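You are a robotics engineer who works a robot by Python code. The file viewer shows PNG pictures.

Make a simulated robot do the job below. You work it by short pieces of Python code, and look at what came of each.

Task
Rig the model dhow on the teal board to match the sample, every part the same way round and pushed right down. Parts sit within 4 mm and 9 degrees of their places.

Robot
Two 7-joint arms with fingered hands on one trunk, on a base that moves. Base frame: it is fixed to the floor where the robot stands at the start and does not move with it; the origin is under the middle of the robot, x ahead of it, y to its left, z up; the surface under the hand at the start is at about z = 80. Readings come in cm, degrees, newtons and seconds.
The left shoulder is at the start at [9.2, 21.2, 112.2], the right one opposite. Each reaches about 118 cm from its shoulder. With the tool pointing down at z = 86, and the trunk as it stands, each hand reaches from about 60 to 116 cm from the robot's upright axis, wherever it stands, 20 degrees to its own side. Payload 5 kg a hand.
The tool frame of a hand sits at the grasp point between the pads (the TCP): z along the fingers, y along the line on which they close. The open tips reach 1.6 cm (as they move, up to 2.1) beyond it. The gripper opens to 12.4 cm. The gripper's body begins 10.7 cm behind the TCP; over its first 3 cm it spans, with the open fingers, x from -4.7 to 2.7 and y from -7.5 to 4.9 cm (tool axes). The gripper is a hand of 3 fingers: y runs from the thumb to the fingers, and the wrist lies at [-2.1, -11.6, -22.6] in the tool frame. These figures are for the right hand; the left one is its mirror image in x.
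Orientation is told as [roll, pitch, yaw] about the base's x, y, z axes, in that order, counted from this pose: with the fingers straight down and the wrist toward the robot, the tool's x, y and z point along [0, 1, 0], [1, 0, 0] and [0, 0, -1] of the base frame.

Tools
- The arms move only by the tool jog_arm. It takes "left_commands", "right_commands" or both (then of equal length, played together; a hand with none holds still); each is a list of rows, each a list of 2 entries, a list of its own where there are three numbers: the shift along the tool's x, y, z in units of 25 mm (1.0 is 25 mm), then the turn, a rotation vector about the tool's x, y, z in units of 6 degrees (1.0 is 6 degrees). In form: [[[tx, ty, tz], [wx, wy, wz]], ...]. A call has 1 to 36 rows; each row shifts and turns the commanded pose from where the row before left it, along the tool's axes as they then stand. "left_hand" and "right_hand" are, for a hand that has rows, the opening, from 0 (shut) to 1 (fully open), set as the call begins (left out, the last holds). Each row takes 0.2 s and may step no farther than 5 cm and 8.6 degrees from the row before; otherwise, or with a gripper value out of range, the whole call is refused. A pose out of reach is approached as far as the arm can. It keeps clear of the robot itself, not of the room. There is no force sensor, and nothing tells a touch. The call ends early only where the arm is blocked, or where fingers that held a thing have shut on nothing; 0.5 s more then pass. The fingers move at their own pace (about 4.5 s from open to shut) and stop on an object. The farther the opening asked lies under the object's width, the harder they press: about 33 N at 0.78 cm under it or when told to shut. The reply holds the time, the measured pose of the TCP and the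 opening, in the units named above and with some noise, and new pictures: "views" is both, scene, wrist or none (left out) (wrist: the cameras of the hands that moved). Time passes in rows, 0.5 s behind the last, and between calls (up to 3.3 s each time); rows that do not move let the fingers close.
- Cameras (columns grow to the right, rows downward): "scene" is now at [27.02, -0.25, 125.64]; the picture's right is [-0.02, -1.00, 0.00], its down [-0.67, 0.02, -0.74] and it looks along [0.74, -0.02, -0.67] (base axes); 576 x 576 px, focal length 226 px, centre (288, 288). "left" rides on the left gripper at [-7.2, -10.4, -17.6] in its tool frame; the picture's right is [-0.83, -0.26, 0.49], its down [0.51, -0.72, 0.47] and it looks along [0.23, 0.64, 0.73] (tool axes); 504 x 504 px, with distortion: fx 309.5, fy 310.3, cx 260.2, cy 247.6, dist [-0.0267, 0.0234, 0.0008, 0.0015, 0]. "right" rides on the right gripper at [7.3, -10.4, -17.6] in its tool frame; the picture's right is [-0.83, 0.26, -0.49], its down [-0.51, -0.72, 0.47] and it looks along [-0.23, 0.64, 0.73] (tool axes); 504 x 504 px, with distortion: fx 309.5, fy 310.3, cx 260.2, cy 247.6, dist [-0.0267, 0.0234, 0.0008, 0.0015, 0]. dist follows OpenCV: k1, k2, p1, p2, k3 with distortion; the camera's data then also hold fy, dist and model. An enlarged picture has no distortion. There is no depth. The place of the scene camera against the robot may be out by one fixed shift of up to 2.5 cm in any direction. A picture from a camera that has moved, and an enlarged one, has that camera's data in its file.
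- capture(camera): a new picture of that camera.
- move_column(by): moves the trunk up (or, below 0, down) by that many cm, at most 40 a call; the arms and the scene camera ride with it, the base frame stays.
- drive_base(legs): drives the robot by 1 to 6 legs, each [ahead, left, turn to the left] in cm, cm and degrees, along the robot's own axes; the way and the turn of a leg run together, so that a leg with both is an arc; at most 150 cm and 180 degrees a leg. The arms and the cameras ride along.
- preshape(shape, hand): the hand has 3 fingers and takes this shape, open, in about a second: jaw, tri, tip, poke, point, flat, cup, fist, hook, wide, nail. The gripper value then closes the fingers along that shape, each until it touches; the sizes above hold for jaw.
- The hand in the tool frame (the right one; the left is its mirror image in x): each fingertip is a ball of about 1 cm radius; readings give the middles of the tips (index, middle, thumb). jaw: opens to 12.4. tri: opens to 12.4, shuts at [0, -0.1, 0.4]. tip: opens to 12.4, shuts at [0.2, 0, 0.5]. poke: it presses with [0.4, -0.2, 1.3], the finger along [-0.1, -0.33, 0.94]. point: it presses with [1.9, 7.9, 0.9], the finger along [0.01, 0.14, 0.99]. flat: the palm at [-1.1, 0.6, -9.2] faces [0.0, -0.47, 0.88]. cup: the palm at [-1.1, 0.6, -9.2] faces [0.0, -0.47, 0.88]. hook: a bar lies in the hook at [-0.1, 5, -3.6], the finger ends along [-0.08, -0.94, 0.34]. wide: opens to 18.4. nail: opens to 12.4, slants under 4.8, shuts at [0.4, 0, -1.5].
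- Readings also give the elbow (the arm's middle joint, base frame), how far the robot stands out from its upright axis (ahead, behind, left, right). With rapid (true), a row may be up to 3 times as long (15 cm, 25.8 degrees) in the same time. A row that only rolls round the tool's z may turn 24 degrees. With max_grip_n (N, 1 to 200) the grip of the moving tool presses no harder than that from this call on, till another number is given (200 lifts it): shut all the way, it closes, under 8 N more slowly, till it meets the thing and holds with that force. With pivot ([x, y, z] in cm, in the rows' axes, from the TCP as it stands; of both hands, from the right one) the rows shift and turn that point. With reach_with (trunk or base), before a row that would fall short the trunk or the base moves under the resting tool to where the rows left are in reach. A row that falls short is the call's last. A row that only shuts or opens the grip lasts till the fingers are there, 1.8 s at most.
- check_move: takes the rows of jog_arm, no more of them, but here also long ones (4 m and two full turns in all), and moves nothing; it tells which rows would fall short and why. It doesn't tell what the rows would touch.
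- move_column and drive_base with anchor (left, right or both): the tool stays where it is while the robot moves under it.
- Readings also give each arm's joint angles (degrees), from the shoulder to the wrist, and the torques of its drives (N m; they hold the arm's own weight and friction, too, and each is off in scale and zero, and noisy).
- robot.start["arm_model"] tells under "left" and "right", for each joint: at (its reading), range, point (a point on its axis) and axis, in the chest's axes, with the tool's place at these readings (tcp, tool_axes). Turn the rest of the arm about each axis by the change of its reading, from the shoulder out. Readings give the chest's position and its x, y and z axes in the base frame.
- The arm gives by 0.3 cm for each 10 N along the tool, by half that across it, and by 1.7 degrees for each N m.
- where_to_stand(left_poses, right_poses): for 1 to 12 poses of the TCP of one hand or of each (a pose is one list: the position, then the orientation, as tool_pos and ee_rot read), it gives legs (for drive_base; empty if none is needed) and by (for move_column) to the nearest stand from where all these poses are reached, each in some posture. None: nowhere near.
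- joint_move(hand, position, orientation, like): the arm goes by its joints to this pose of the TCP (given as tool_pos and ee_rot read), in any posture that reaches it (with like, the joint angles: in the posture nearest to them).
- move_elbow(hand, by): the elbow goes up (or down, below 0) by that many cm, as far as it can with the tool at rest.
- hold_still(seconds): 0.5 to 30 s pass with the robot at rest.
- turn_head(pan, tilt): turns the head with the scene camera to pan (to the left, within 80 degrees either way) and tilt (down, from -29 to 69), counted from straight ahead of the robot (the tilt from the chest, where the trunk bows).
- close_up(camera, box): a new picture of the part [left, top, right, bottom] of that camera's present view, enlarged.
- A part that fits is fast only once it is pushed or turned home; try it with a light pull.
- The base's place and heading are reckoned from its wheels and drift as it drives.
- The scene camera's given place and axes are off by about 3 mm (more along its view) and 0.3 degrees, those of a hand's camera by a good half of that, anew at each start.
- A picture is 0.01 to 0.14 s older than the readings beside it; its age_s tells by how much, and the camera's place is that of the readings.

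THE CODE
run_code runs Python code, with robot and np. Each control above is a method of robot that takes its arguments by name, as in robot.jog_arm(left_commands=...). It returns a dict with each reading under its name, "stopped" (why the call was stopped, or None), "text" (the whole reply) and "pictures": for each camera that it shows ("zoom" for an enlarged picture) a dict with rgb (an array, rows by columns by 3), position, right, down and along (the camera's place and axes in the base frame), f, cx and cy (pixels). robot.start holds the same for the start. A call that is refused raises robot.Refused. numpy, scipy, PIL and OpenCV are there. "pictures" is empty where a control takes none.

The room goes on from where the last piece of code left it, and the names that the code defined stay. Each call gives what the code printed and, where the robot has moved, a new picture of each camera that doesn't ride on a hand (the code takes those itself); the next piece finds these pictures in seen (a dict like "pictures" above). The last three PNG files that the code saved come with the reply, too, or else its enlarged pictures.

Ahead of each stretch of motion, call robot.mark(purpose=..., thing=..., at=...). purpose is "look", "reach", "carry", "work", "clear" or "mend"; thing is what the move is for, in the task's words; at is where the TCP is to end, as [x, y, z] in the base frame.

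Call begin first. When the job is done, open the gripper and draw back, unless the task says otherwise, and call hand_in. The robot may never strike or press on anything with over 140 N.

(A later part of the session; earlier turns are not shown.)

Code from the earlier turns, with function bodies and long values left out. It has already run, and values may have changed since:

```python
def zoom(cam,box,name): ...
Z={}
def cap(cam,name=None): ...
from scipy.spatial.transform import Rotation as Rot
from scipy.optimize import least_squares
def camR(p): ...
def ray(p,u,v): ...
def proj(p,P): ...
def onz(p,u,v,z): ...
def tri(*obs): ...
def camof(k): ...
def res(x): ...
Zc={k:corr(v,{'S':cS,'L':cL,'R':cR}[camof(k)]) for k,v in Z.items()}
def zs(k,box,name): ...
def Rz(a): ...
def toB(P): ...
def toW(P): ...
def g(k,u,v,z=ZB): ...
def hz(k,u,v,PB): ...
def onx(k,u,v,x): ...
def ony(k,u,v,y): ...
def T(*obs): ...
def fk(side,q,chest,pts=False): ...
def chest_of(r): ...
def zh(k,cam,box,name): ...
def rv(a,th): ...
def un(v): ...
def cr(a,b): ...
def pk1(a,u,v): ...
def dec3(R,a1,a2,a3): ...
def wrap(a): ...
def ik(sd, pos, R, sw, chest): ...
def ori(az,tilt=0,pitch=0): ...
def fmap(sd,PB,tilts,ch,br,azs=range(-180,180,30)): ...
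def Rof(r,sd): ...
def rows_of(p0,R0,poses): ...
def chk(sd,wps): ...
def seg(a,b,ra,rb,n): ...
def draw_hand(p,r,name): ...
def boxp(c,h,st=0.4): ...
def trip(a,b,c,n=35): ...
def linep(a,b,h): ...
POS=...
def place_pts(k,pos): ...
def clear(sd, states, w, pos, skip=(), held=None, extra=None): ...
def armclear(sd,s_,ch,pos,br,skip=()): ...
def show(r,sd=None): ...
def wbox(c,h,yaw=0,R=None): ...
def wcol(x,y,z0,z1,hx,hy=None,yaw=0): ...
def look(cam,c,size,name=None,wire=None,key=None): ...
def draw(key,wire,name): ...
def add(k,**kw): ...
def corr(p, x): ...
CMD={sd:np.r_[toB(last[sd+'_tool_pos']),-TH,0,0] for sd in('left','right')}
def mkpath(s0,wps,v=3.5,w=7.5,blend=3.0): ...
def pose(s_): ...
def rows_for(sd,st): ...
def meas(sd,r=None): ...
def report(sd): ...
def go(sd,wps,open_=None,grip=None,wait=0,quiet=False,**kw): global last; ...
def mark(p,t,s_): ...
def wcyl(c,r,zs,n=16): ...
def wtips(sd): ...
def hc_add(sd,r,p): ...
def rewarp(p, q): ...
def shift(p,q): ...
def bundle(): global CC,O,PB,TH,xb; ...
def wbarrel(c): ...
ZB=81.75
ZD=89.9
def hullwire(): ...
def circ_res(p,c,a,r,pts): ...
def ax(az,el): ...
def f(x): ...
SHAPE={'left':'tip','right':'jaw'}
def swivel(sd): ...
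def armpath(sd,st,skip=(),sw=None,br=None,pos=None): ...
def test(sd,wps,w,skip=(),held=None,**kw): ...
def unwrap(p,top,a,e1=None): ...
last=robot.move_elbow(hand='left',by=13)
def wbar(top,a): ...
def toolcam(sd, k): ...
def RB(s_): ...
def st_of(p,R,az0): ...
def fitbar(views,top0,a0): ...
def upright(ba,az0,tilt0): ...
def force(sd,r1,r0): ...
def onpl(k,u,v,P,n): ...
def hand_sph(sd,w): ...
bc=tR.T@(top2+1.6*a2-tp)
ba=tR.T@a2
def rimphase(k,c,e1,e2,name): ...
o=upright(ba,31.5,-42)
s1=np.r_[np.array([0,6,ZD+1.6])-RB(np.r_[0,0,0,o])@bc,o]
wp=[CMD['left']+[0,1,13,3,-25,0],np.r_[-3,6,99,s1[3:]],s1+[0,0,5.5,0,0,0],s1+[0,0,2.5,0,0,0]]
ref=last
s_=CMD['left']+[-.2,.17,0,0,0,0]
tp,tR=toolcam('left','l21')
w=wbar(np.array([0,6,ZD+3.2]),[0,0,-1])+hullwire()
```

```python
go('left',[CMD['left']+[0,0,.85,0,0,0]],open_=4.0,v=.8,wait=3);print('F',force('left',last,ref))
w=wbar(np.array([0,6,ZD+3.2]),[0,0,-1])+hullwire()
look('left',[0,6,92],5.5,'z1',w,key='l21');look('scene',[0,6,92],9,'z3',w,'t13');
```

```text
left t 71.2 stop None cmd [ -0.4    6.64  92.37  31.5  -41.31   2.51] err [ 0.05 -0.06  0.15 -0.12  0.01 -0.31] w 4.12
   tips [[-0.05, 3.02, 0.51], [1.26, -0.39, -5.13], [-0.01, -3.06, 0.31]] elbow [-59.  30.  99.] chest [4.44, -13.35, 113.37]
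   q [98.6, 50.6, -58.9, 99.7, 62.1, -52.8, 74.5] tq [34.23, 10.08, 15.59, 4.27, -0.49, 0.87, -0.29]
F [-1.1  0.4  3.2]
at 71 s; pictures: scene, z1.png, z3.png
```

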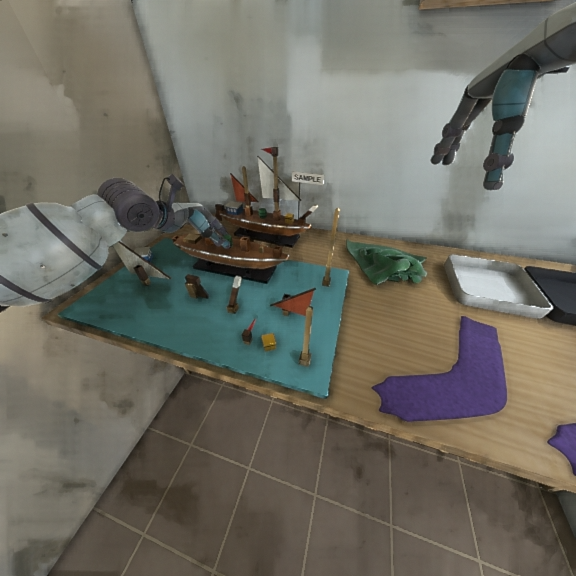

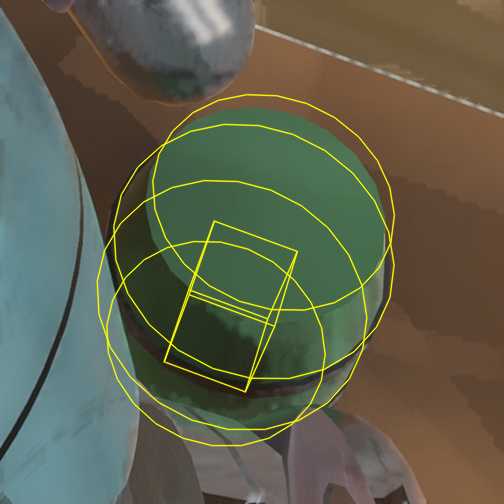

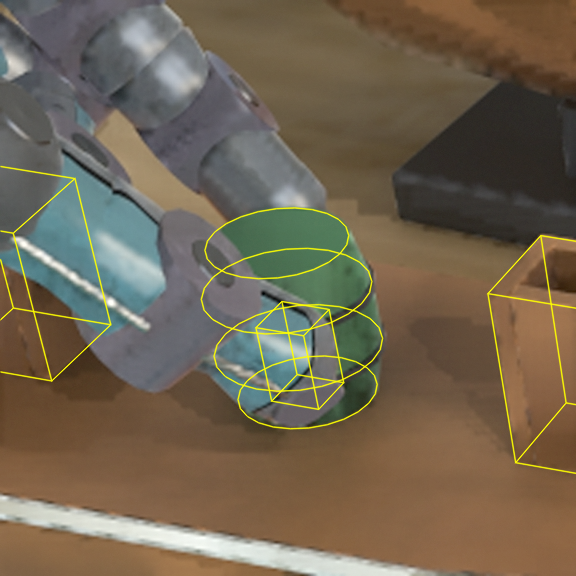

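```python
POS['barrel']=([0,6,ZD],0)
mark('work','barrel',[0,6.1,93.8])
go('left',[[-.3,6.6,94.5,30,-33,1],[-.15,6.25,96.2,25,-10,0]],v=2,quiet=True)
go('left',[],open_=0.0,grip=10,wait=1,quiet=True);ref=last
go('left',[[-.15,6.25,93.7,25,-10,0]],v=1.0);print('F',force('left',last,ref))
look('scene',[0,6,93],9,'z3',w,'t13');
```

```text
left t 76.5 stop None cmd [ -0.15   6.25  93.7   25.   -10.     0.  ] err [-0.02 -0.01  0.66  0.18 -0.4  -0.5 ] w 0.0
   tips [[-0.37, 0.46, 0.44], [1.29, -0.45, -5.94], [-0.01, -1.07, 0.43]] elbow [-51.  27. 106.] chest [4.41, -13.49, 113.36]
   q [112.6, 43.0, -68.9, 96.6, 55.8, -75.9, 61.6] tq [33.22, 2.92, 12.72, 1.79, -0.26, -0.13, -0.53]
F [ 0.5 -0.   8.6]
at 76 s; pictures: scene, z3.png
```

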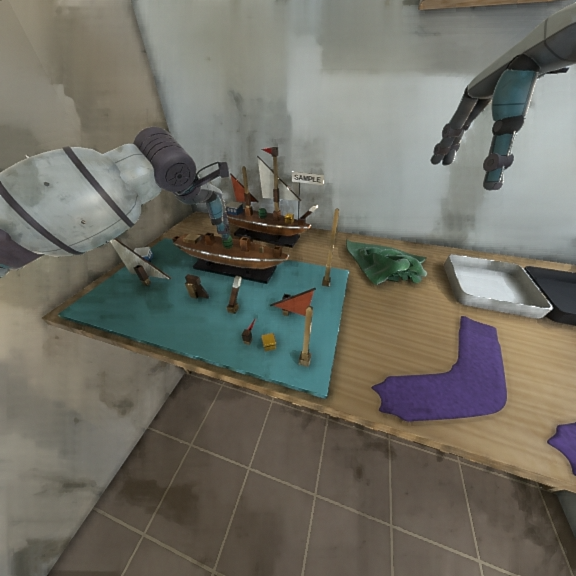

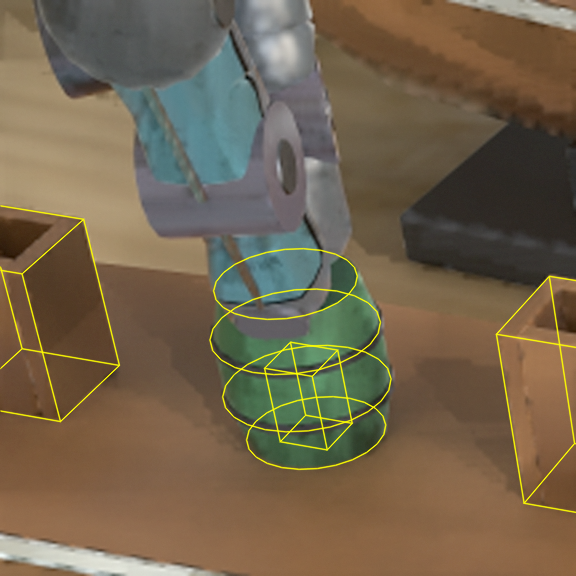

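```python
POS['cabin']=([-4.78,37.15,ZB],121)
CB=np.array([-4.78,37.15,ZB+1.8]);JT=np.array([.3,0,.42])
def tcp_for(c,o,off): o=np.r_[o,np.zeros(3-len(o))];return np.r_[np.array(c,float)-RB(np.r_[0,0,0,o])@off,o]
for t in(0,-8):
    s0=tcp_for(CB,[121,t],JT);s1=tcp_for([0,18.5,ZD+1.8],[0,t],JT);SHAPE['left']='jaw'
    for s_ in(s0,s1): print(s_,clear('left',[s_],6.5,POS,['cabin']),armpath('left',[s_],sw=-20),armpath('left',[s_],sw=-40)[-1])
s0=tcp_for(CB,[121,0],JT)
wp=[CMD['left']+[0,0,6,0,5,0],s0+[0,0,14,0,0,0]]
test('left',wp+[s0+[0,0,5,0,0,0]],12.4,['barrel'],blend=4);SHAPE['left']='tip'
```

```text
[ -4.52  37.3   83.97 121.     0.     0.  ] {'table': 0.7, 'wall': 3.6} ('swivel', (-20, -20, -20, -20), array([ 111.,   32.,  -66.,   51.,   36., -111.,  111.]), array([-44.,  21., 104.]), {'white': 5.4}) {'white': 5.2}
[ 0.   18.2  92.12  0.    0.    0.  ] {'hull': 0.7} ('swivel', (-20, -20, -20, -20), array([108.,  46., -62.,  84.,  67., -69.,  16.]), array([-54.,  28., 104.]), {}) {}
[ -4.58  37.27  84.01 121.    -8.     0.  ] {'table': 0.6, 'wall': 4.0} ('swivel', (-20, -20, -20, -20), array([ 108.,   36.,  -65.,   61.,   34., -109.,  118.]), array([-47.,  23., 102.]), {'white': 5.5}) {'white': 4.9}
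[-0.   18.26 92.16  0.   -8.    0.  ] {'hull': 0.5} ('swivel', (-20, -20, -20, -20), array([108.,  46., -61.,  81.,  75., -67.,  14.]), array([-54.,  29., 104.]), {}) {}
19 rows; every row is in reach {'wall': 1.6, 'hull': 3.3} 
   arm ('swivel', (-15, -15, -3, -3), array([ 122.,   34.,  -86.,   52.,   54., -109.,  115.]), array([-45.,  23., 111.]), {})
at 76 s; pictures: scene
```

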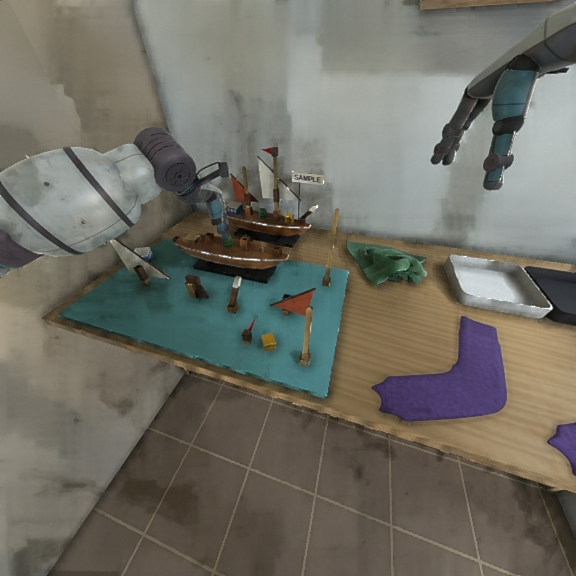

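```python
mark('clear','barrel',[0,7,99])
go('left',[[-.2,7,99,28,-5,0]],quiet=True)
mark('reach','cabin',s0)
last=robot.preshape(shape='jaw',hand='left');SHAPE['left']='jaw'
go('left',[s0+[0,-1,14,0,0,0],s0+[0,0,4.5,0,0,0]],open_=7.2,blend=7);print(swivel('left'))
def wcab(c,yaw): return wcol(c[0],c[1],c[2]+2.9,c[2]+3.25,2.35,2.7,yaw)+wcol(c[0],c[1],c[2],c[2]+2.9,2.2,2.5,yaw)
w=wcab(POS['cabin'][0],121)+wtips('left')
look('left',CB+[0,0,1],11,'z1',w,'l30');look('scene',CB+[0,0,2],14,'z2',w,'t16');draw('l30',None,'z3')
```

```text
left t 82.6 stop None cmd [ -4.52  37.3   88.47 121.     0.     0.  ] err [ 0.2  -0.02 -0.05  0.08  0.    0.2 ] w 7.19
   tips [[-0.88, 4.55, 0.48], [1.53, 4.5, 0.51], [0.02, -4.69, 0.35]] elbow [-44.  22. 109.] chest [4.6, -13.38, 113.24]
   q [118.8, 33.3, -78.7, 51.9, 47.7, -110.7, 113.2] tq [47.41, 1.93, 12.58, 3.07, -1.37, -0.46, -0.23]
-10
at 83 s; pictures: scene, z1.png, z2.png, z3.png
```

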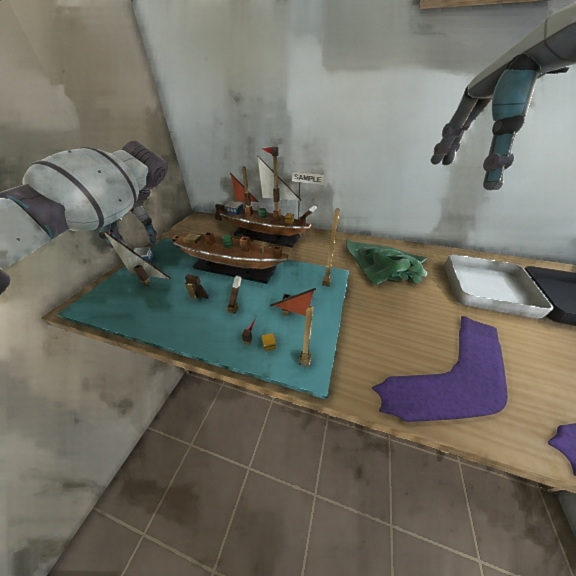

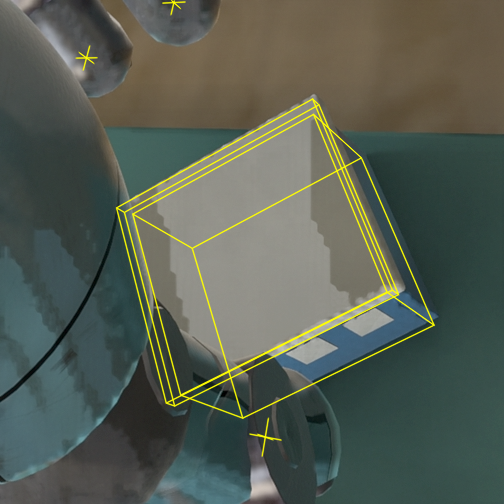

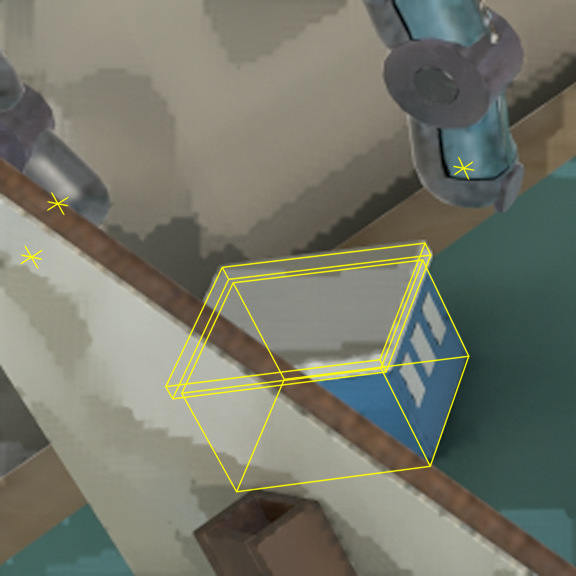

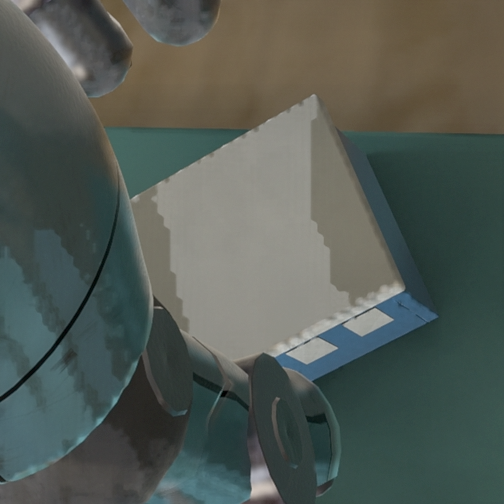

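```python
go('left',[s0+[-.05,.08,0,0,0,0]],v=2.5,open_=6.4,quiet=True)
go('left',[],open_=0,grip=18,wait=3)
look('left',CB,9,'z1',None,'l30');look('scene',CB,11,'z2',wcab(POS['cabin'][0],121),'t16');
```

```text
left t 86.0 stop None cmd [ -4.57  37.38  83.97 121.     0.     0.  ] err [ 0.03  0.03 -0.06  0.08 -0.1   0.2 ] w 3.78
   tips [[-0.78, 2.66, 0.52], [1.49, 2.79, 0.52], [-0.14, -3.1, 0.24]] elbow [-44.  22. 106.] chest [4.57, -13.39, 113.24]
   q [115.5, 33.2, -78.0, 51.4, 46.6, -108.2, 114.5] tq [46.8, 3.07, 11.72, 2.61, -1.23, -0.46, -0.2]
at 86 s; pictures: scene, z1.png, z2.png
```

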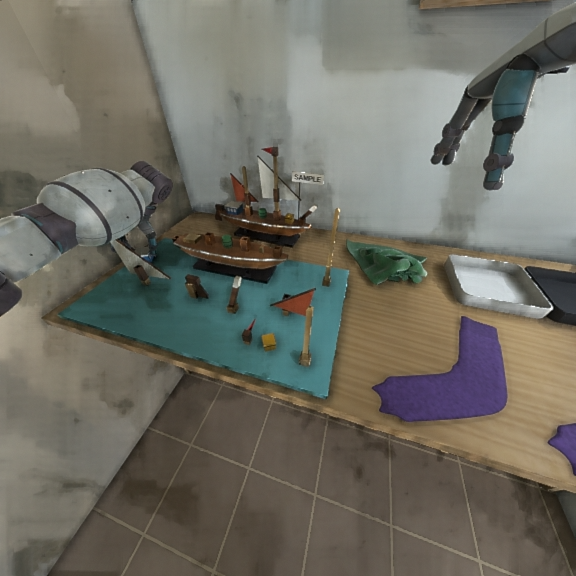

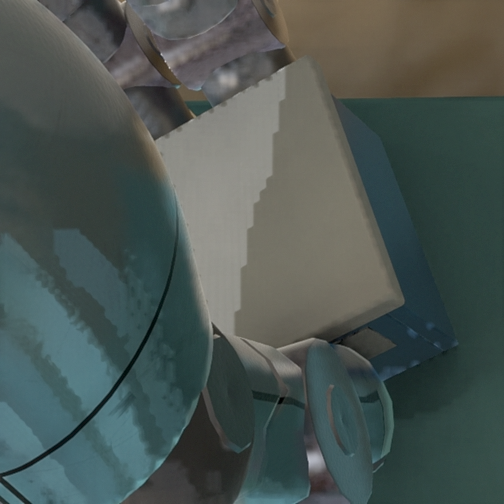

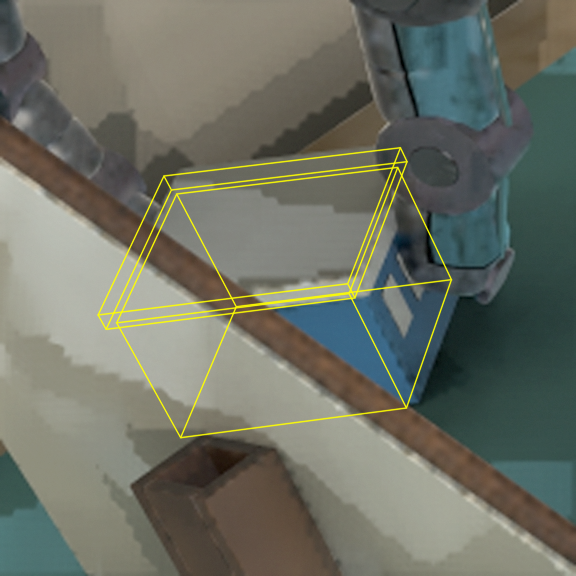

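```python
s1=tcp_for([.15,18.5,ZD+1.8],[0,0],JT)
wp=[CMD['left']+[0,-1,13,-5,0,0],s1+[0,0,6,0,0,0],s1+[0,0,2.0,0,0,0]]
heldp=(place_pts('cabin',POS)-CMD['left'][:3])@RB(CMD['left'])
test('left',wp,4.2,['cabin'],held=heldp,blend=4)
mark('carry','cabin',s1)
go('left',wp,blend=4)
c=[0,18.5,ZD+2.0];w=wcab(c,0)+hullwire()
look('left',[0,16.5,92],11,'z1',None,'l31');look('scene',[0,17.5,92.3],11,'z2',None,'t17');draw('t17',w,'z3')
```

```text
22 rows; every row is in reach {'table': 1.9, 'held-table': 1.2, 'hull': 1.9, 'held-hull': 0.9} 
   arm ('swivel', (-9, -9, -9, -9), array([120.,  48., -77.,  84.,  75., -63.,  19.]), array([-54.,  30., 110.]), {})
left t 90.9 stop None cmd [ 0.15 18.2  94.12  0.    0.    0.  ] err [0.18 0.11 0.04 0.18 0.2  0.  ] w 3.78
   tips [[-0.78, 2.66, 0.52], [1.49, 2.79, 0.52], [0.01, -3.24, 0.31]] elbow [-54.  29. 109.] chest [4.59, -13.4, 113.17]
   q [117.5, 47.4, -73.6, 83.5, 72.9, -65.2, 18.1] tq [41.37, 3.18, 18.06, 3.13, -0.08, 1.0, -0.21]
at 91 s; pictures: scene, z1.png, z2.png, z3.png
```

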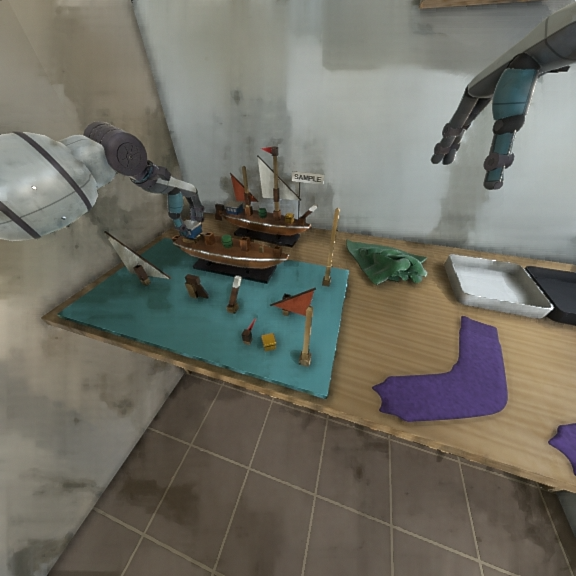

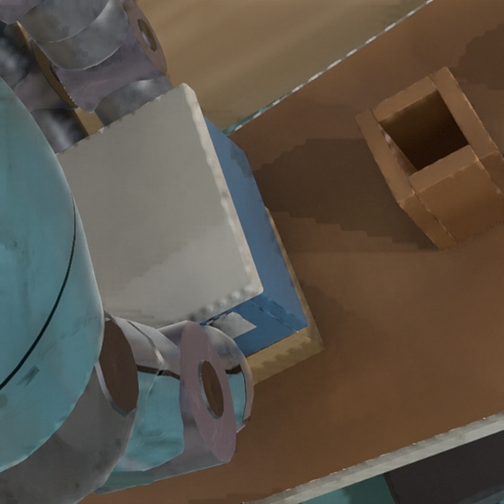

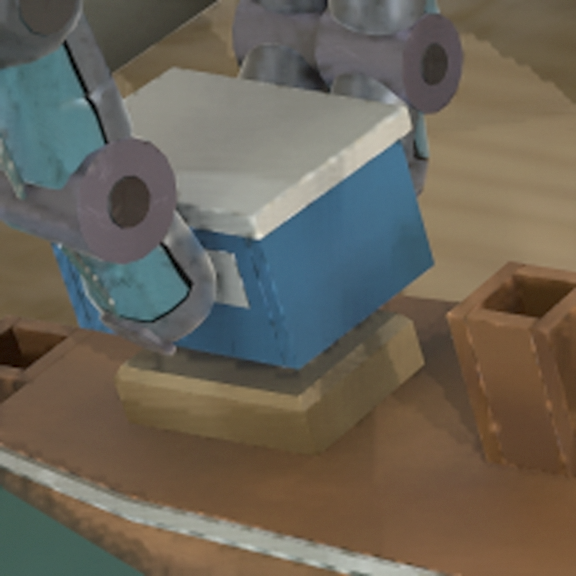

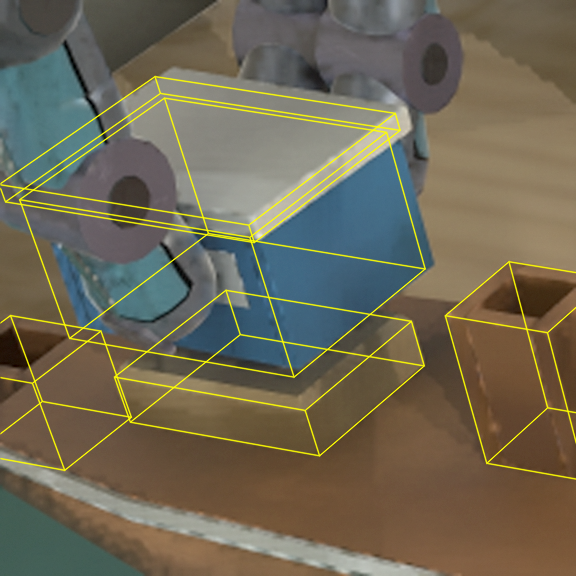

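```python
def LM(n):
    y,z1={'main':(0,3.57),'miz':(12,3.18),'bow':(-10,2.37),'rud':(24.55,0)}[n.rstrip('b')[:-2]];c=n.rstrip('b')[-2:]
    return np.array([1.09 if c[0]=='F' else -1.09,y+(1.09 if c[1]=='A' else -1.09),ZD+(0 if n.endswith('b') else z1)])
def fitpose(views,p0,yaw0=0,sp=(1,1,1),sr=(4,4,4)):
    # views: (key, [(model point or (point a, point b) for an edge, pixel)], [(board point, pixel)])
    def one(p,M,uv):
        M=np.atleast_2d(M);q=proj(p,toW(M))
        if len(q)==1: return list(q[0]-uv)
        d=un(q[1]-q[0]);return [d[0]*(uv[1]-q[0,1])-d[1]*(uv[0]-q[0,0])]
    def f(x):
        R=Rot.from_rotvec(np.radians(x[3:6])).as_matrix()@Rz(yaw0);r=[]
        for i,(k,pp,ll) in enumerate(views):
            off=x[6+3*i:9+3*i]
            for M,uv in pp: r+=one(Zc[k],np.array(M,float)@R.T+x[:3]+off,uv)
            for M,uv in ll: r+=one(Zc[k],(LM(M) if isinstance(M,str) else np.array(M,float))+off,uv)
        return np.r_[np.array(r)/2,(x[:3]-p0)/sp,x[3:6]/sr,x[6:]/.13]
    s=least_squares(f,np.r_[p0,np.zeros(3+3*len(views))],loss='soft_l1',f_scale=1.5)
    sd_=np.sqrt(np.diag(np.linalg.inv(s.jac.T@s.jac)))
    print('pos',s.x[:3],'rot',s.x[3:6],'+-',sd_[:6],'cam',s.x[6:],'max res',np.abs(s.fun).max().round(1))
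    return s.x[:3],Rot.from_rotvec(np.radians(s.x[3:6])).as_matrix()@Rz(yaw0)
def retarget(sd,p,R,goal,Rg=np.eye(3)):
    dR=Rg@R.T;return st_of(np.array(goal,float)+dR@(CMD[sd][:3]-p),dR@RB(CMD[sd]),CMD[sd][3])
a_,b_=2.35,2.7;c_,d_=2.22,2.5
p,R=fitpose([('l31',[((a_,-b_,3.25),(186,82)),((-a_,-b_,3.25),(256,291)),((-c_,-d_,0),(308,328)),((c_,-d_,0),(245,152)),(((a_,-b_,3.25),(a_,b_,3.25)),(62,152))],[('mizFA',(355,114)),('mizFF',(446,66)),('mizNA',(400,202)),('mizNAb',(440,251)),((-1.86,16.38,ZD),(325,349))]),
('t17',[((a_,b_,3.25),(172,67)),((a_,-b_,3.25),(407,106)),((-a_,-b_,3.25),(251,213)),((-c_,-d_,0),(299,370)),((c_,-d_,0),(434,265)),((-c_,d_,0),(80,327))],[('mizFA',(511,261)),('mizNA',(447,315)),('mizNAb',(485,461)),((-1.86,16.38,ZD),(318,453)),((1.86,16.38,ZD),(425,361))])],[0,18.5,ZD+2])
print(retarget('left',p,R,[0,18.5,ZD]))
```

```text
pos [ 0.18 18.41 91.96] rot [-0.23  0.13 -2.04] +- [0.05 0.04 0.04 0.34 0.46 0.33] cam [ 0.   -0.02 -0.03  0.06  0.01  0.02] max res 2.5
[-0.03 18.28 92.05  2.04  0.22 -0.13]
at 91 s; pictures: none, as the robot has not moved
```

```python
s1=retarget('left',p,R,[0,18.5,ZD]);ref=last
go('left',[s1+[0,0,1.5,0,0,0],s1],v=.7,blend=.2);print('F',force('left',last,ref))
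w=wcab([0,18.5,ZD],0)+hullwire()[:48]
look('scene',[0,17.5,91.3],11,'z2',w,'t17');
```

```text
left t 92.6 stop None cmd [-0.03 18.28 92.05  2.04  0.22 -0.13] err [ 0.06 -0.14  0.03 -0.26 -0.12  0.13] w 3.78
   tips [[-0.78, 2.66, 0.52], [1.49, 2.79, 0.52], [0.01, -3.24, 0.31]] elbow [-54.  30. 109.] chest [4.56, -13.39, 113.2]
   q [116.6, 47.9, -75.0, 84.5, 71.1, -63.6, 21.0] tq [39.31, 3.92, 16.65, 2.85, -0.29, 0.91, -0.2]
F [-1.3 -0.7  2.6]
at 93 s; pictures: scene, z2.png
```

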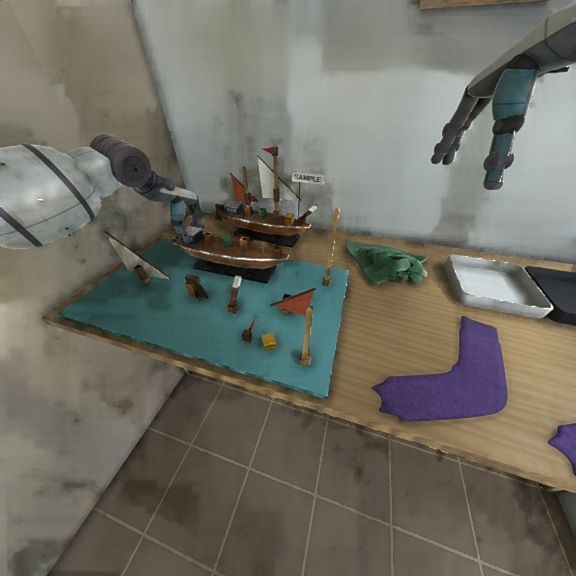

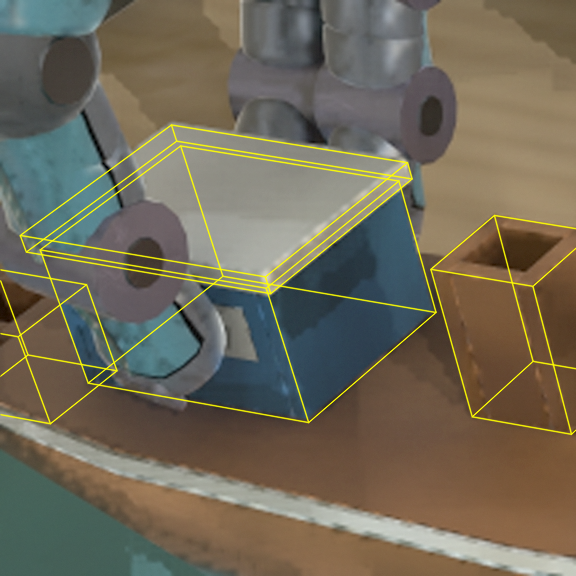

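```python
mark('work','cabin',s1)
go('left',[s1-[0,0,1.5,0,0,0]],v=1.0,grip=28);print('F',force('left',last,ref))
look('scene',[0,17.5,91.3],11,'z1',w,'t17');
go('left',[s1+[0,0,.45,0,0,0]],v=1.0);print('F',force('left',last,ref))
look('scene',[0,17.5,91.3],11,'z2',w,'t18');
```

```text
left t 93.8 stop None cmd [-0.03 18.28 90.55  2.04  0.22 -0.13] err [ 0.1   0.07  1.3  -0.16 -0.12 -0.37] w 3.7
   tips [[-0.87, 2.56, 0.55], [1.62, 2.63, 0.45], [0.01, -3.24, 0.31]] elbow [-55.  30. 108.] chest [4.17, -13.47, 113.34]
   q [116.0, 47.9, -74.7, 84.4, 70.7, -63.0, 21.0] tq [22.44, 2.3, 5.68, 2.21, 0.2, -1.5, -0.5]
F [-0.6 -0.1 22.2]
left t 95.1 stop None cmd [-0.03 18.28 92.5   2.04  0.22 -0.13] err [ 0.07  0.05 -0.12 -0.36 -0.22  0.13] w 3.57
   tips [[-0.87, 2.56, 0.55], [1.62, 2.63, 0.45], [0.0, -3.18, 0.3]] elbow [-54.  30. 109.] chest [4.52, -13.45, 113.26]
   q [116.4, 47.9, -74.3, 84.4, 71.1, -64.2, 20.8] tq [41.08, 3.45, 18.32, 2.28, -0.43, 0.92, -0.34]
F [-0.3 -1.4  0.2]
at 95 s; pictures: scene, z1.png, z2.png
```

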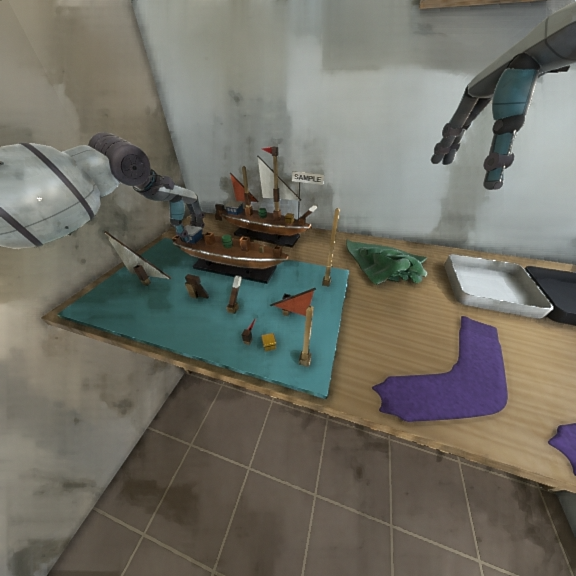

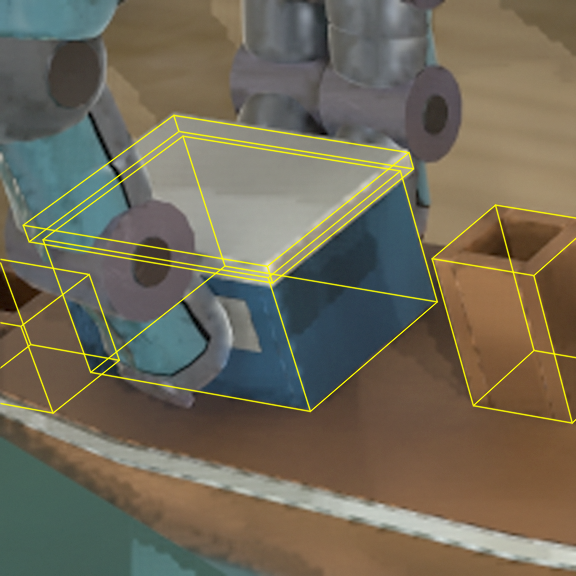

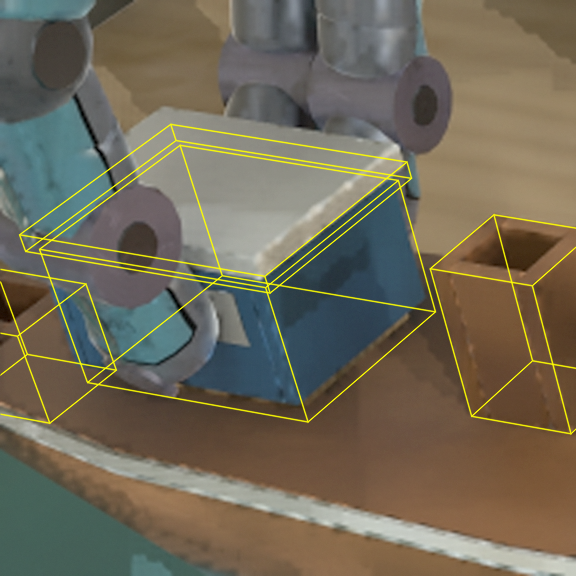

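```python
go('left',[s1+[0,0,1.5,0,0,0]],v=1.2,quiet=True);ref=last
go('left',[s1-[0,0,2.4,0,0,0]],v=.8,grip=33);print('F',force('left',last,ref))
look('scene',[0,17.5,91.3],11,'z1',w,'t17');
go('left',[s1+[0,0,.1,0,0,0]],v=.8);print('F',force('left',last,ref))
look('scene',[-1,16,90.5],6,'z2',w,'t18');
```

```text
left t 98.0 stop None cmd [-0.03 18.28 89.65  2.04  0.22 -0.13] err [ 0.08 -0.01  1.76 -0.26 -0.12 -0.57] w 3.52
   tips [[-0.88, 2.57, 0.54], [1.49, 2.74, 0.37], [0.07, -3.04, 0.33]] elbow [-55.  30. 108.] chest [4.18, -13.44, 113.34]
   q [115.5, 47.9, -74.8, 84.3, 70.4, -62.5, 21.0] tq [17.43, 3.07, 2.24, 1.5, 0.53, -2.49, -0.59]
F [ 2.6  1.2 26.5]
left t 99.4 stop None cmd [-0.03 18.28 92.15  2.04  0.22 -0.13] err [ 0.13 -0.1  -0.22 -0.26 -0.12  0.03] w 3.46
   tips [[-0.88, 2.57, 0.54], [1.49, 2.74, 0.37], [0.05, -3.09, 0.44]] elbow [-55.  29. 108.] chest [4.45, -13.58, 113.38]
   q [115.9, 47.9, -74.2, 84.4, 70.9, -63.8, 20.7] tq [41.49, 4.89, 18.39, 1.09, -0.79, 0.94, -0.36]
F [ 0.4 -1.9 -1.1]
at 99 s; pictures: scene, z1.png, z2.png
```

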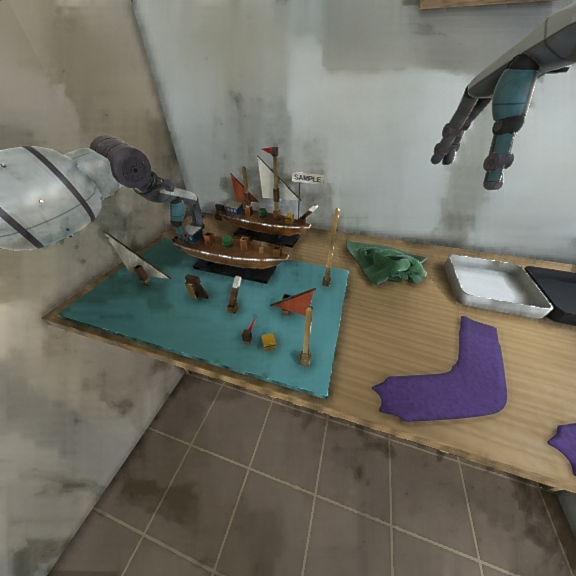

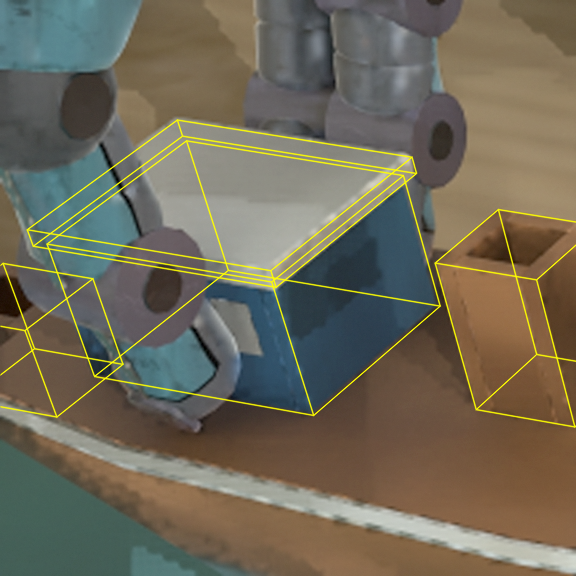

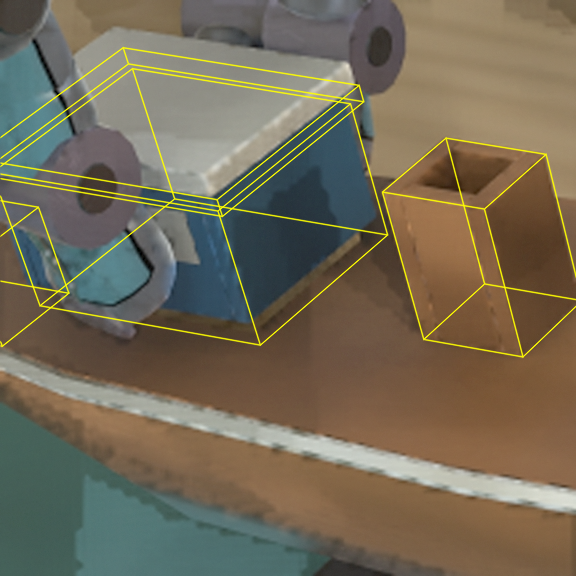

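```python
go('left',[s1-[0,0,.85,0,0,0]],v=.8,grip=15);print('F',force('left',last,ref))
POS['cabin']=([0,18.5,ZD],0)
def wrud(c,yaw): # c: peg axis at the head's underside
    R=Rz(yaw);return wbox(np.array(c)+R@[0,1.15,.95],[.8,1.75,.95],yaw)+wbox(np.array(c)+[0,0,-.9],[.6,.6,.9],yaw)
look('scene',[-15,9,85.5],10,'z1',wrud([-15,10,ZB+5.1],180)[:12]+wcol(-15,10,ZB,ZB+5.1,1.09),'t19');draw('t19',None,'z2')
look('scene',[0,17.5,91.3],11,'z3',w,'t17');
for t in(0,12):
    s0=tcp_for([-15,8.85,ZB+6.15],[-180,t],JT);s1r=tcp_for([0,25.7,ZD+1.05],[0,t],JT)
    for s_ in(s0,s1r): print(s_,clear('left',[s_],4,POS,['rudder']),armpath('left',[s_],sw=-10))
```

```text
left t 100.6 stop None cmd [-0.03 18.28 91.2   2.04  0.22 -0.13] err [-0.05 -0.02  0.27 -0.26 -0.02 -0.27] w 3.64
   tips [[-0.88, 2.57, 0.54], [1.56, 2.7, 0.56], [0.0, -3.18, 0.36]] elbow [-54.  29. 108.] chest [4.43, -13.4, 113.31]
   q [116.0, 48.1, -75.2, 84.6, 70.8, -62.8, 21.1] tq [35.35, 4.3, 14.34, 1.83, -0.24, -0.03, -0.35]
F [ 1.9 -0.4  5.6]
[ -15.      9.15   88.32 -180.      0.      0.  ] {} ('swivel', (18, 18, 18, 18), array([ 136.,   32., -111.,   78.,  119., -111., -154.]), array([-44.,  22., 120.]), {})
[ 0.   25.4  91.37  0.    0.    0.  ] {'hull': 0.4, 'cabin': 2.3} ('swivel', (-10, -10, -10, -10), array([117.,  49., -75.,  76.,  78., -61.,   9.]), array([-56.,  30., 109.]), {})
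[ -15.      9.23   88.25 -180.     12.      0.  ] {} ('swivel', (14, 14, 14, 14), array([ 133.,   35., -107.,   75.,  123., -112., -162.]), array([-46.,  23., 117.]), {})
[ 0.   25.32 91.3   0.   12.    0.  ] {'hull': 0.3, 'cabin': 1.7} ('swivel', (-10, -10, -10, -10), array([116.,  49., -75.,  82.,  64., -64.,  13.]), array([-55.,  30., 108.]), {})
at 101 s; pictures: scene, z1.png, z2.png, z3.png
```

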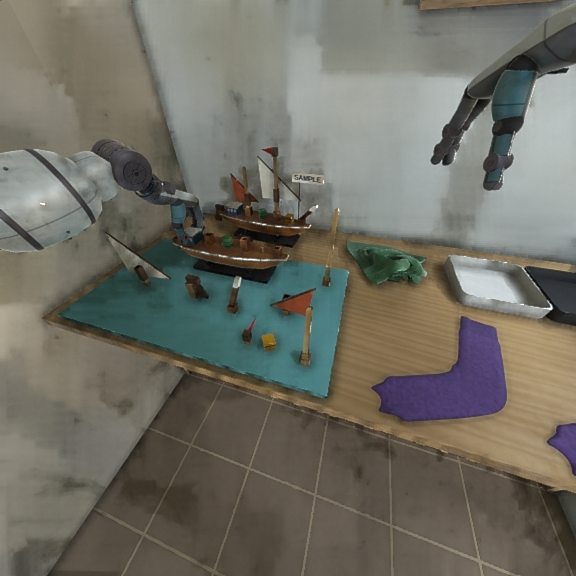

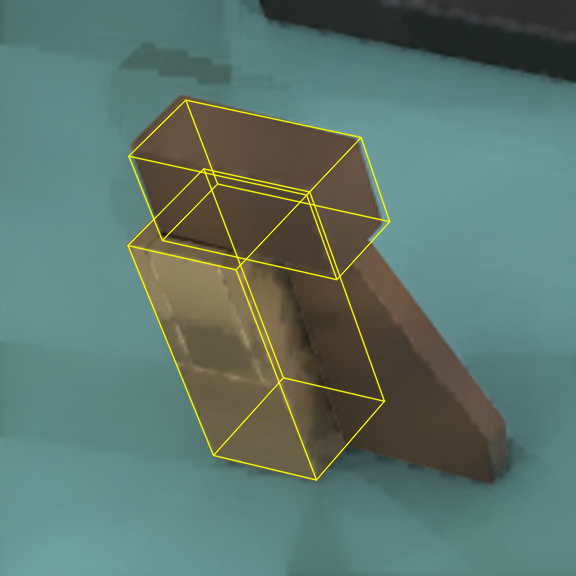

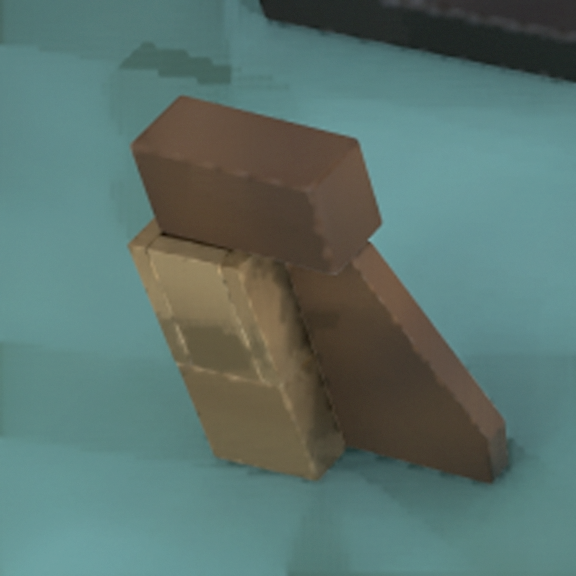

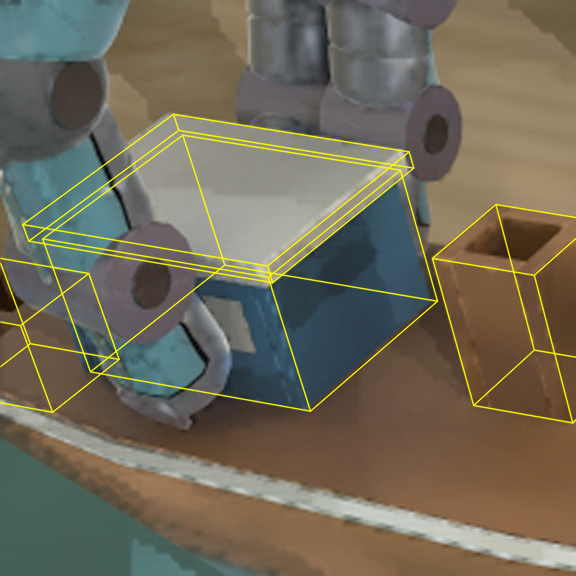

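```python
mark('clear','cabin',s1+[0,0,5,0,0,0])
go('left',[s1-[0,0,.3,0,0,0]],open_=6.3,v=.8,wait=4,quiet=True)
go('left',[s1+[0,0,4.2,0,0,0]],quiet=True)
s0=tcp_for([-15,8.9,ZB+6.2],[-180,0],np.array([.35,-.1,.42]))
wp=[[-3,16.5,99,-35],s0+[0,0,8,0,0,0],s0+[0,0,3.6,0,0,0]]
test('left',wp,6.3,[],blend=4)
```

```text
28 rows; every row is in reach {'hull': 3.8, 'cabin': 2.1, 'rudder': 3.3} 
   arm ('swivel', (-12, -12, 24, 24), array([ 143.,   31., -118.,   78.,  124., -110., -156.]), array([-45.,  21., 124.]), {})
at 103 s; pictures: scene
```

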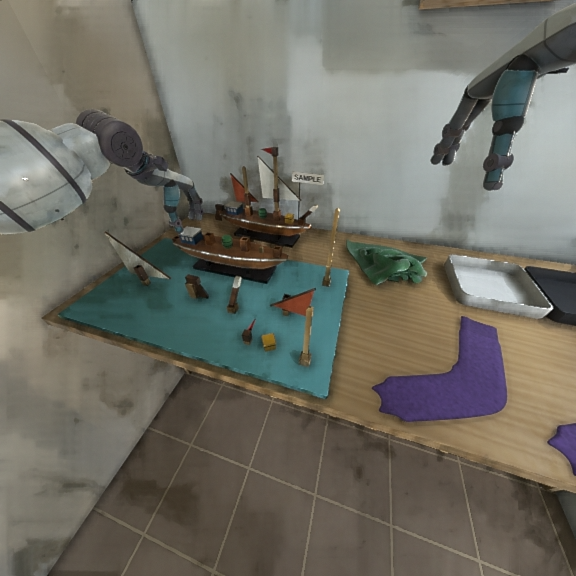

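```python
mark('reach','rudder',s0)
go('left',wp,open_=3.8,blend=4,w=8);print(swivel('left'))
def wrud(c,yaw):
    R=Rz(yaw);return wbox(np.array(c)+R@[0,1.12,.93],[.7,1.72,.93],yaw)+wbox(np.array(c)+[0,0,-.9],[.6,.6,.9],yaw)
w=wrud([-15,10,ZB+5.15],180)[:12]+wcol(-15,10,ZB,ZB+5.1,1.09)+wtips('left')
look('left',[-15,9,88],9,'z1',w,'l32');look('scene',[-15,9,88.5],12,'z2',w,'t19');
```

```text
left t 109.2 stop None cmd [ -15.1     9.25   91.97 -180.      0.      0.  ] err [-0.02  0.23 -0.25 -0.12  0.2   0.3 ] w 3.98
   tips [[-0.93, 2.95, 0.48], [1.57, 2.99, 0.48], [-0.01, -3.03, 0.3]] elbow [-45.  22. 122.] chest [4.46, -13.24, 113.4]
   q [139.0, 32.5, -111.7, 78.4, 120.4, -112.9, -154.5] tq [42.85, -3.19, 14.7, -3.14, 0.37, -1.44, -0.32]
18
at 109 s; pictures: scene, z1.png, z2.png
```

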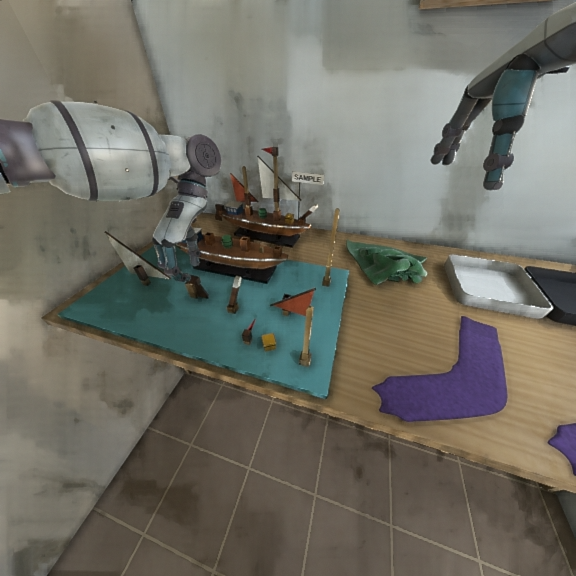

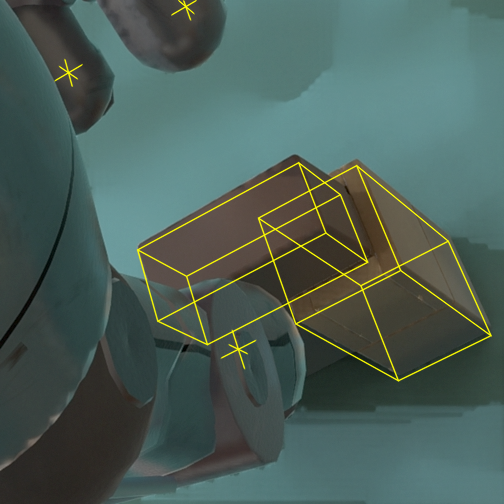

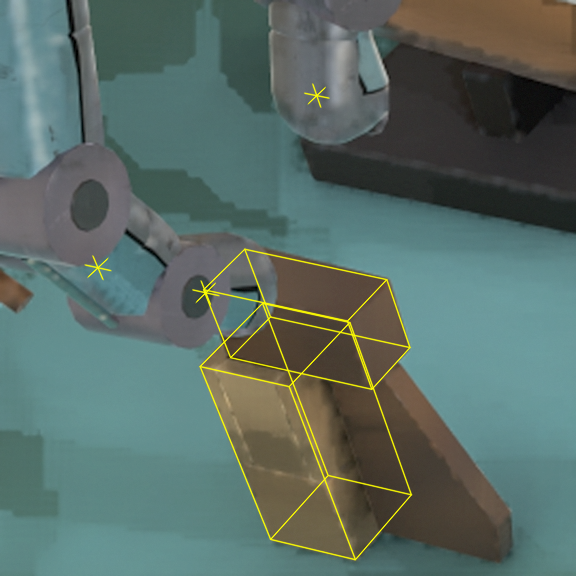

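```python
def herr(sd):
    Z['_']=cap(sd);tp,tR=toolcam(sd,'_');del Z['_'];e1=st_of(tp,tR,CMD[sd][3])-CMD[sd];e2=meas(sd)-CMD[sd];print('hand error',e1[:3],e2[:3]);return (e1+e2)/2
e=herr('left')
go('left',[s0-e+[-.08,0,0,0,0,0]],v=2.5,open_=3.2,quiet=True)
go('left',[],open_=0,grip=11,wait=4)
w=wrud([-15,10,ZB+5.15],180)[:12]+wcol(-15,10,ZB,ZB+5.1,1.09)+wtips('left')
look('left',[-15,9,87],8,'z1',w,'l32');look('scene',[-15,9,87],12,'z2',w,'t19');
```

```text
hand error [ 0.05 -0.07 -0.17] [-0.02  0.23 -0.25]
left t 112.8 stop None cmd [ -15.19    9.17   88.58 -179.89   -0.24   -0.28] err [-0.14  0.16 -0.24 -0.24  0.04  0.38] w 1.07
   tips [[-0.82, 1.54, 0.46], [1.55, 1.36, 0.53], [-0.1, -1.57, 0.3]] elbow [-44.  22. 120.] chest [4.58, -13.32, 113.27]
   q [137.5, 32.1, -113.3, 78.6, 119.5, -110.5, -154.7] tq [42.79, -1.95, 15.02, -2.92, 0.32, -1.25, -0.32]
at 113 s; pictures: scene, z1.png, z2.png
```

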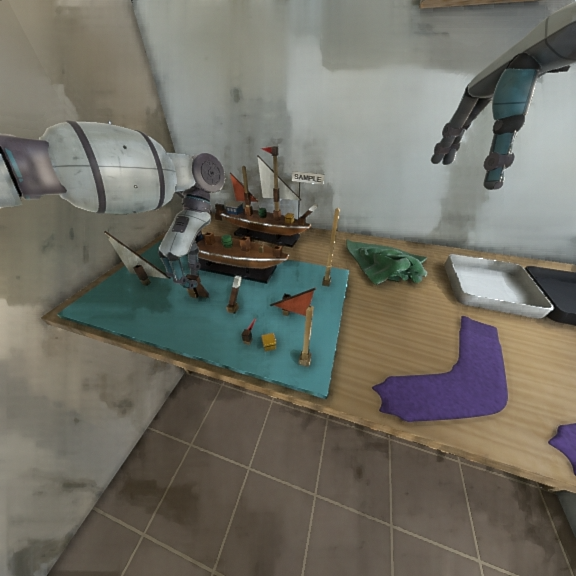

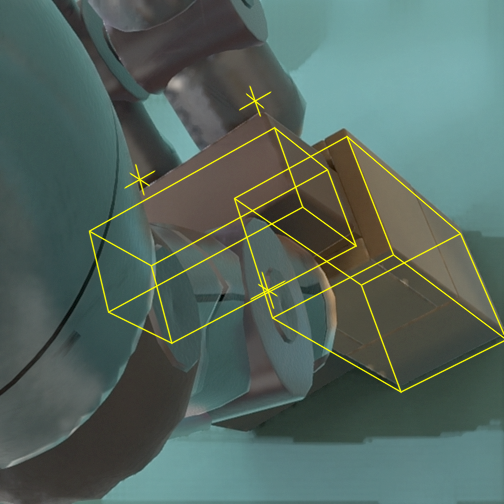

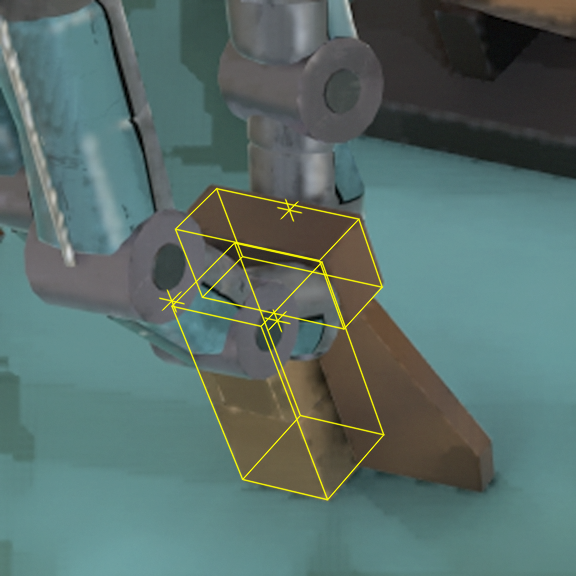

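```python
s1=tcp_for([0,25.67,ZD+1.05],[0,0],np.array([.35,-.1,.42]))
mark('carry','rudder',s1)
go('left',[CMD['left']+[0,0,4.0,0,0,0]],v=1.5)
w=wrud([-15.1,10,ZB+9.2],180)
look('left',[-15,9.3,90],8,'z1',None,'l32');look('scene',[-15,9,89],11,'z2',None,'t19');draw('l32',w,'z3')
```

```text
left t 114.3 stop None cmd [ -15.19    9.17   92.58 -179.89   -0.24   -0.28] err [ 0.14  0.1  -0.23 -0.24  0.04  0.38] w 1.07
   tips [[-0.82, 1.54, 0.46], [1.55, 1.36, 0.53], [-0.1, -1.57, 0.3]] elbow [-45.  21. 122.] chest [4.5, -13.35, 113.58]
   q [139.5, 32.2, -112.2, 78.3, 120.8, -113.3, -154.4] tq [42.01, -2.53, 14.68, -3.42, 0.16, -1.42, -0.26]
at 114 s; pictures: scene, z1.png, z2.png, z3.png
```

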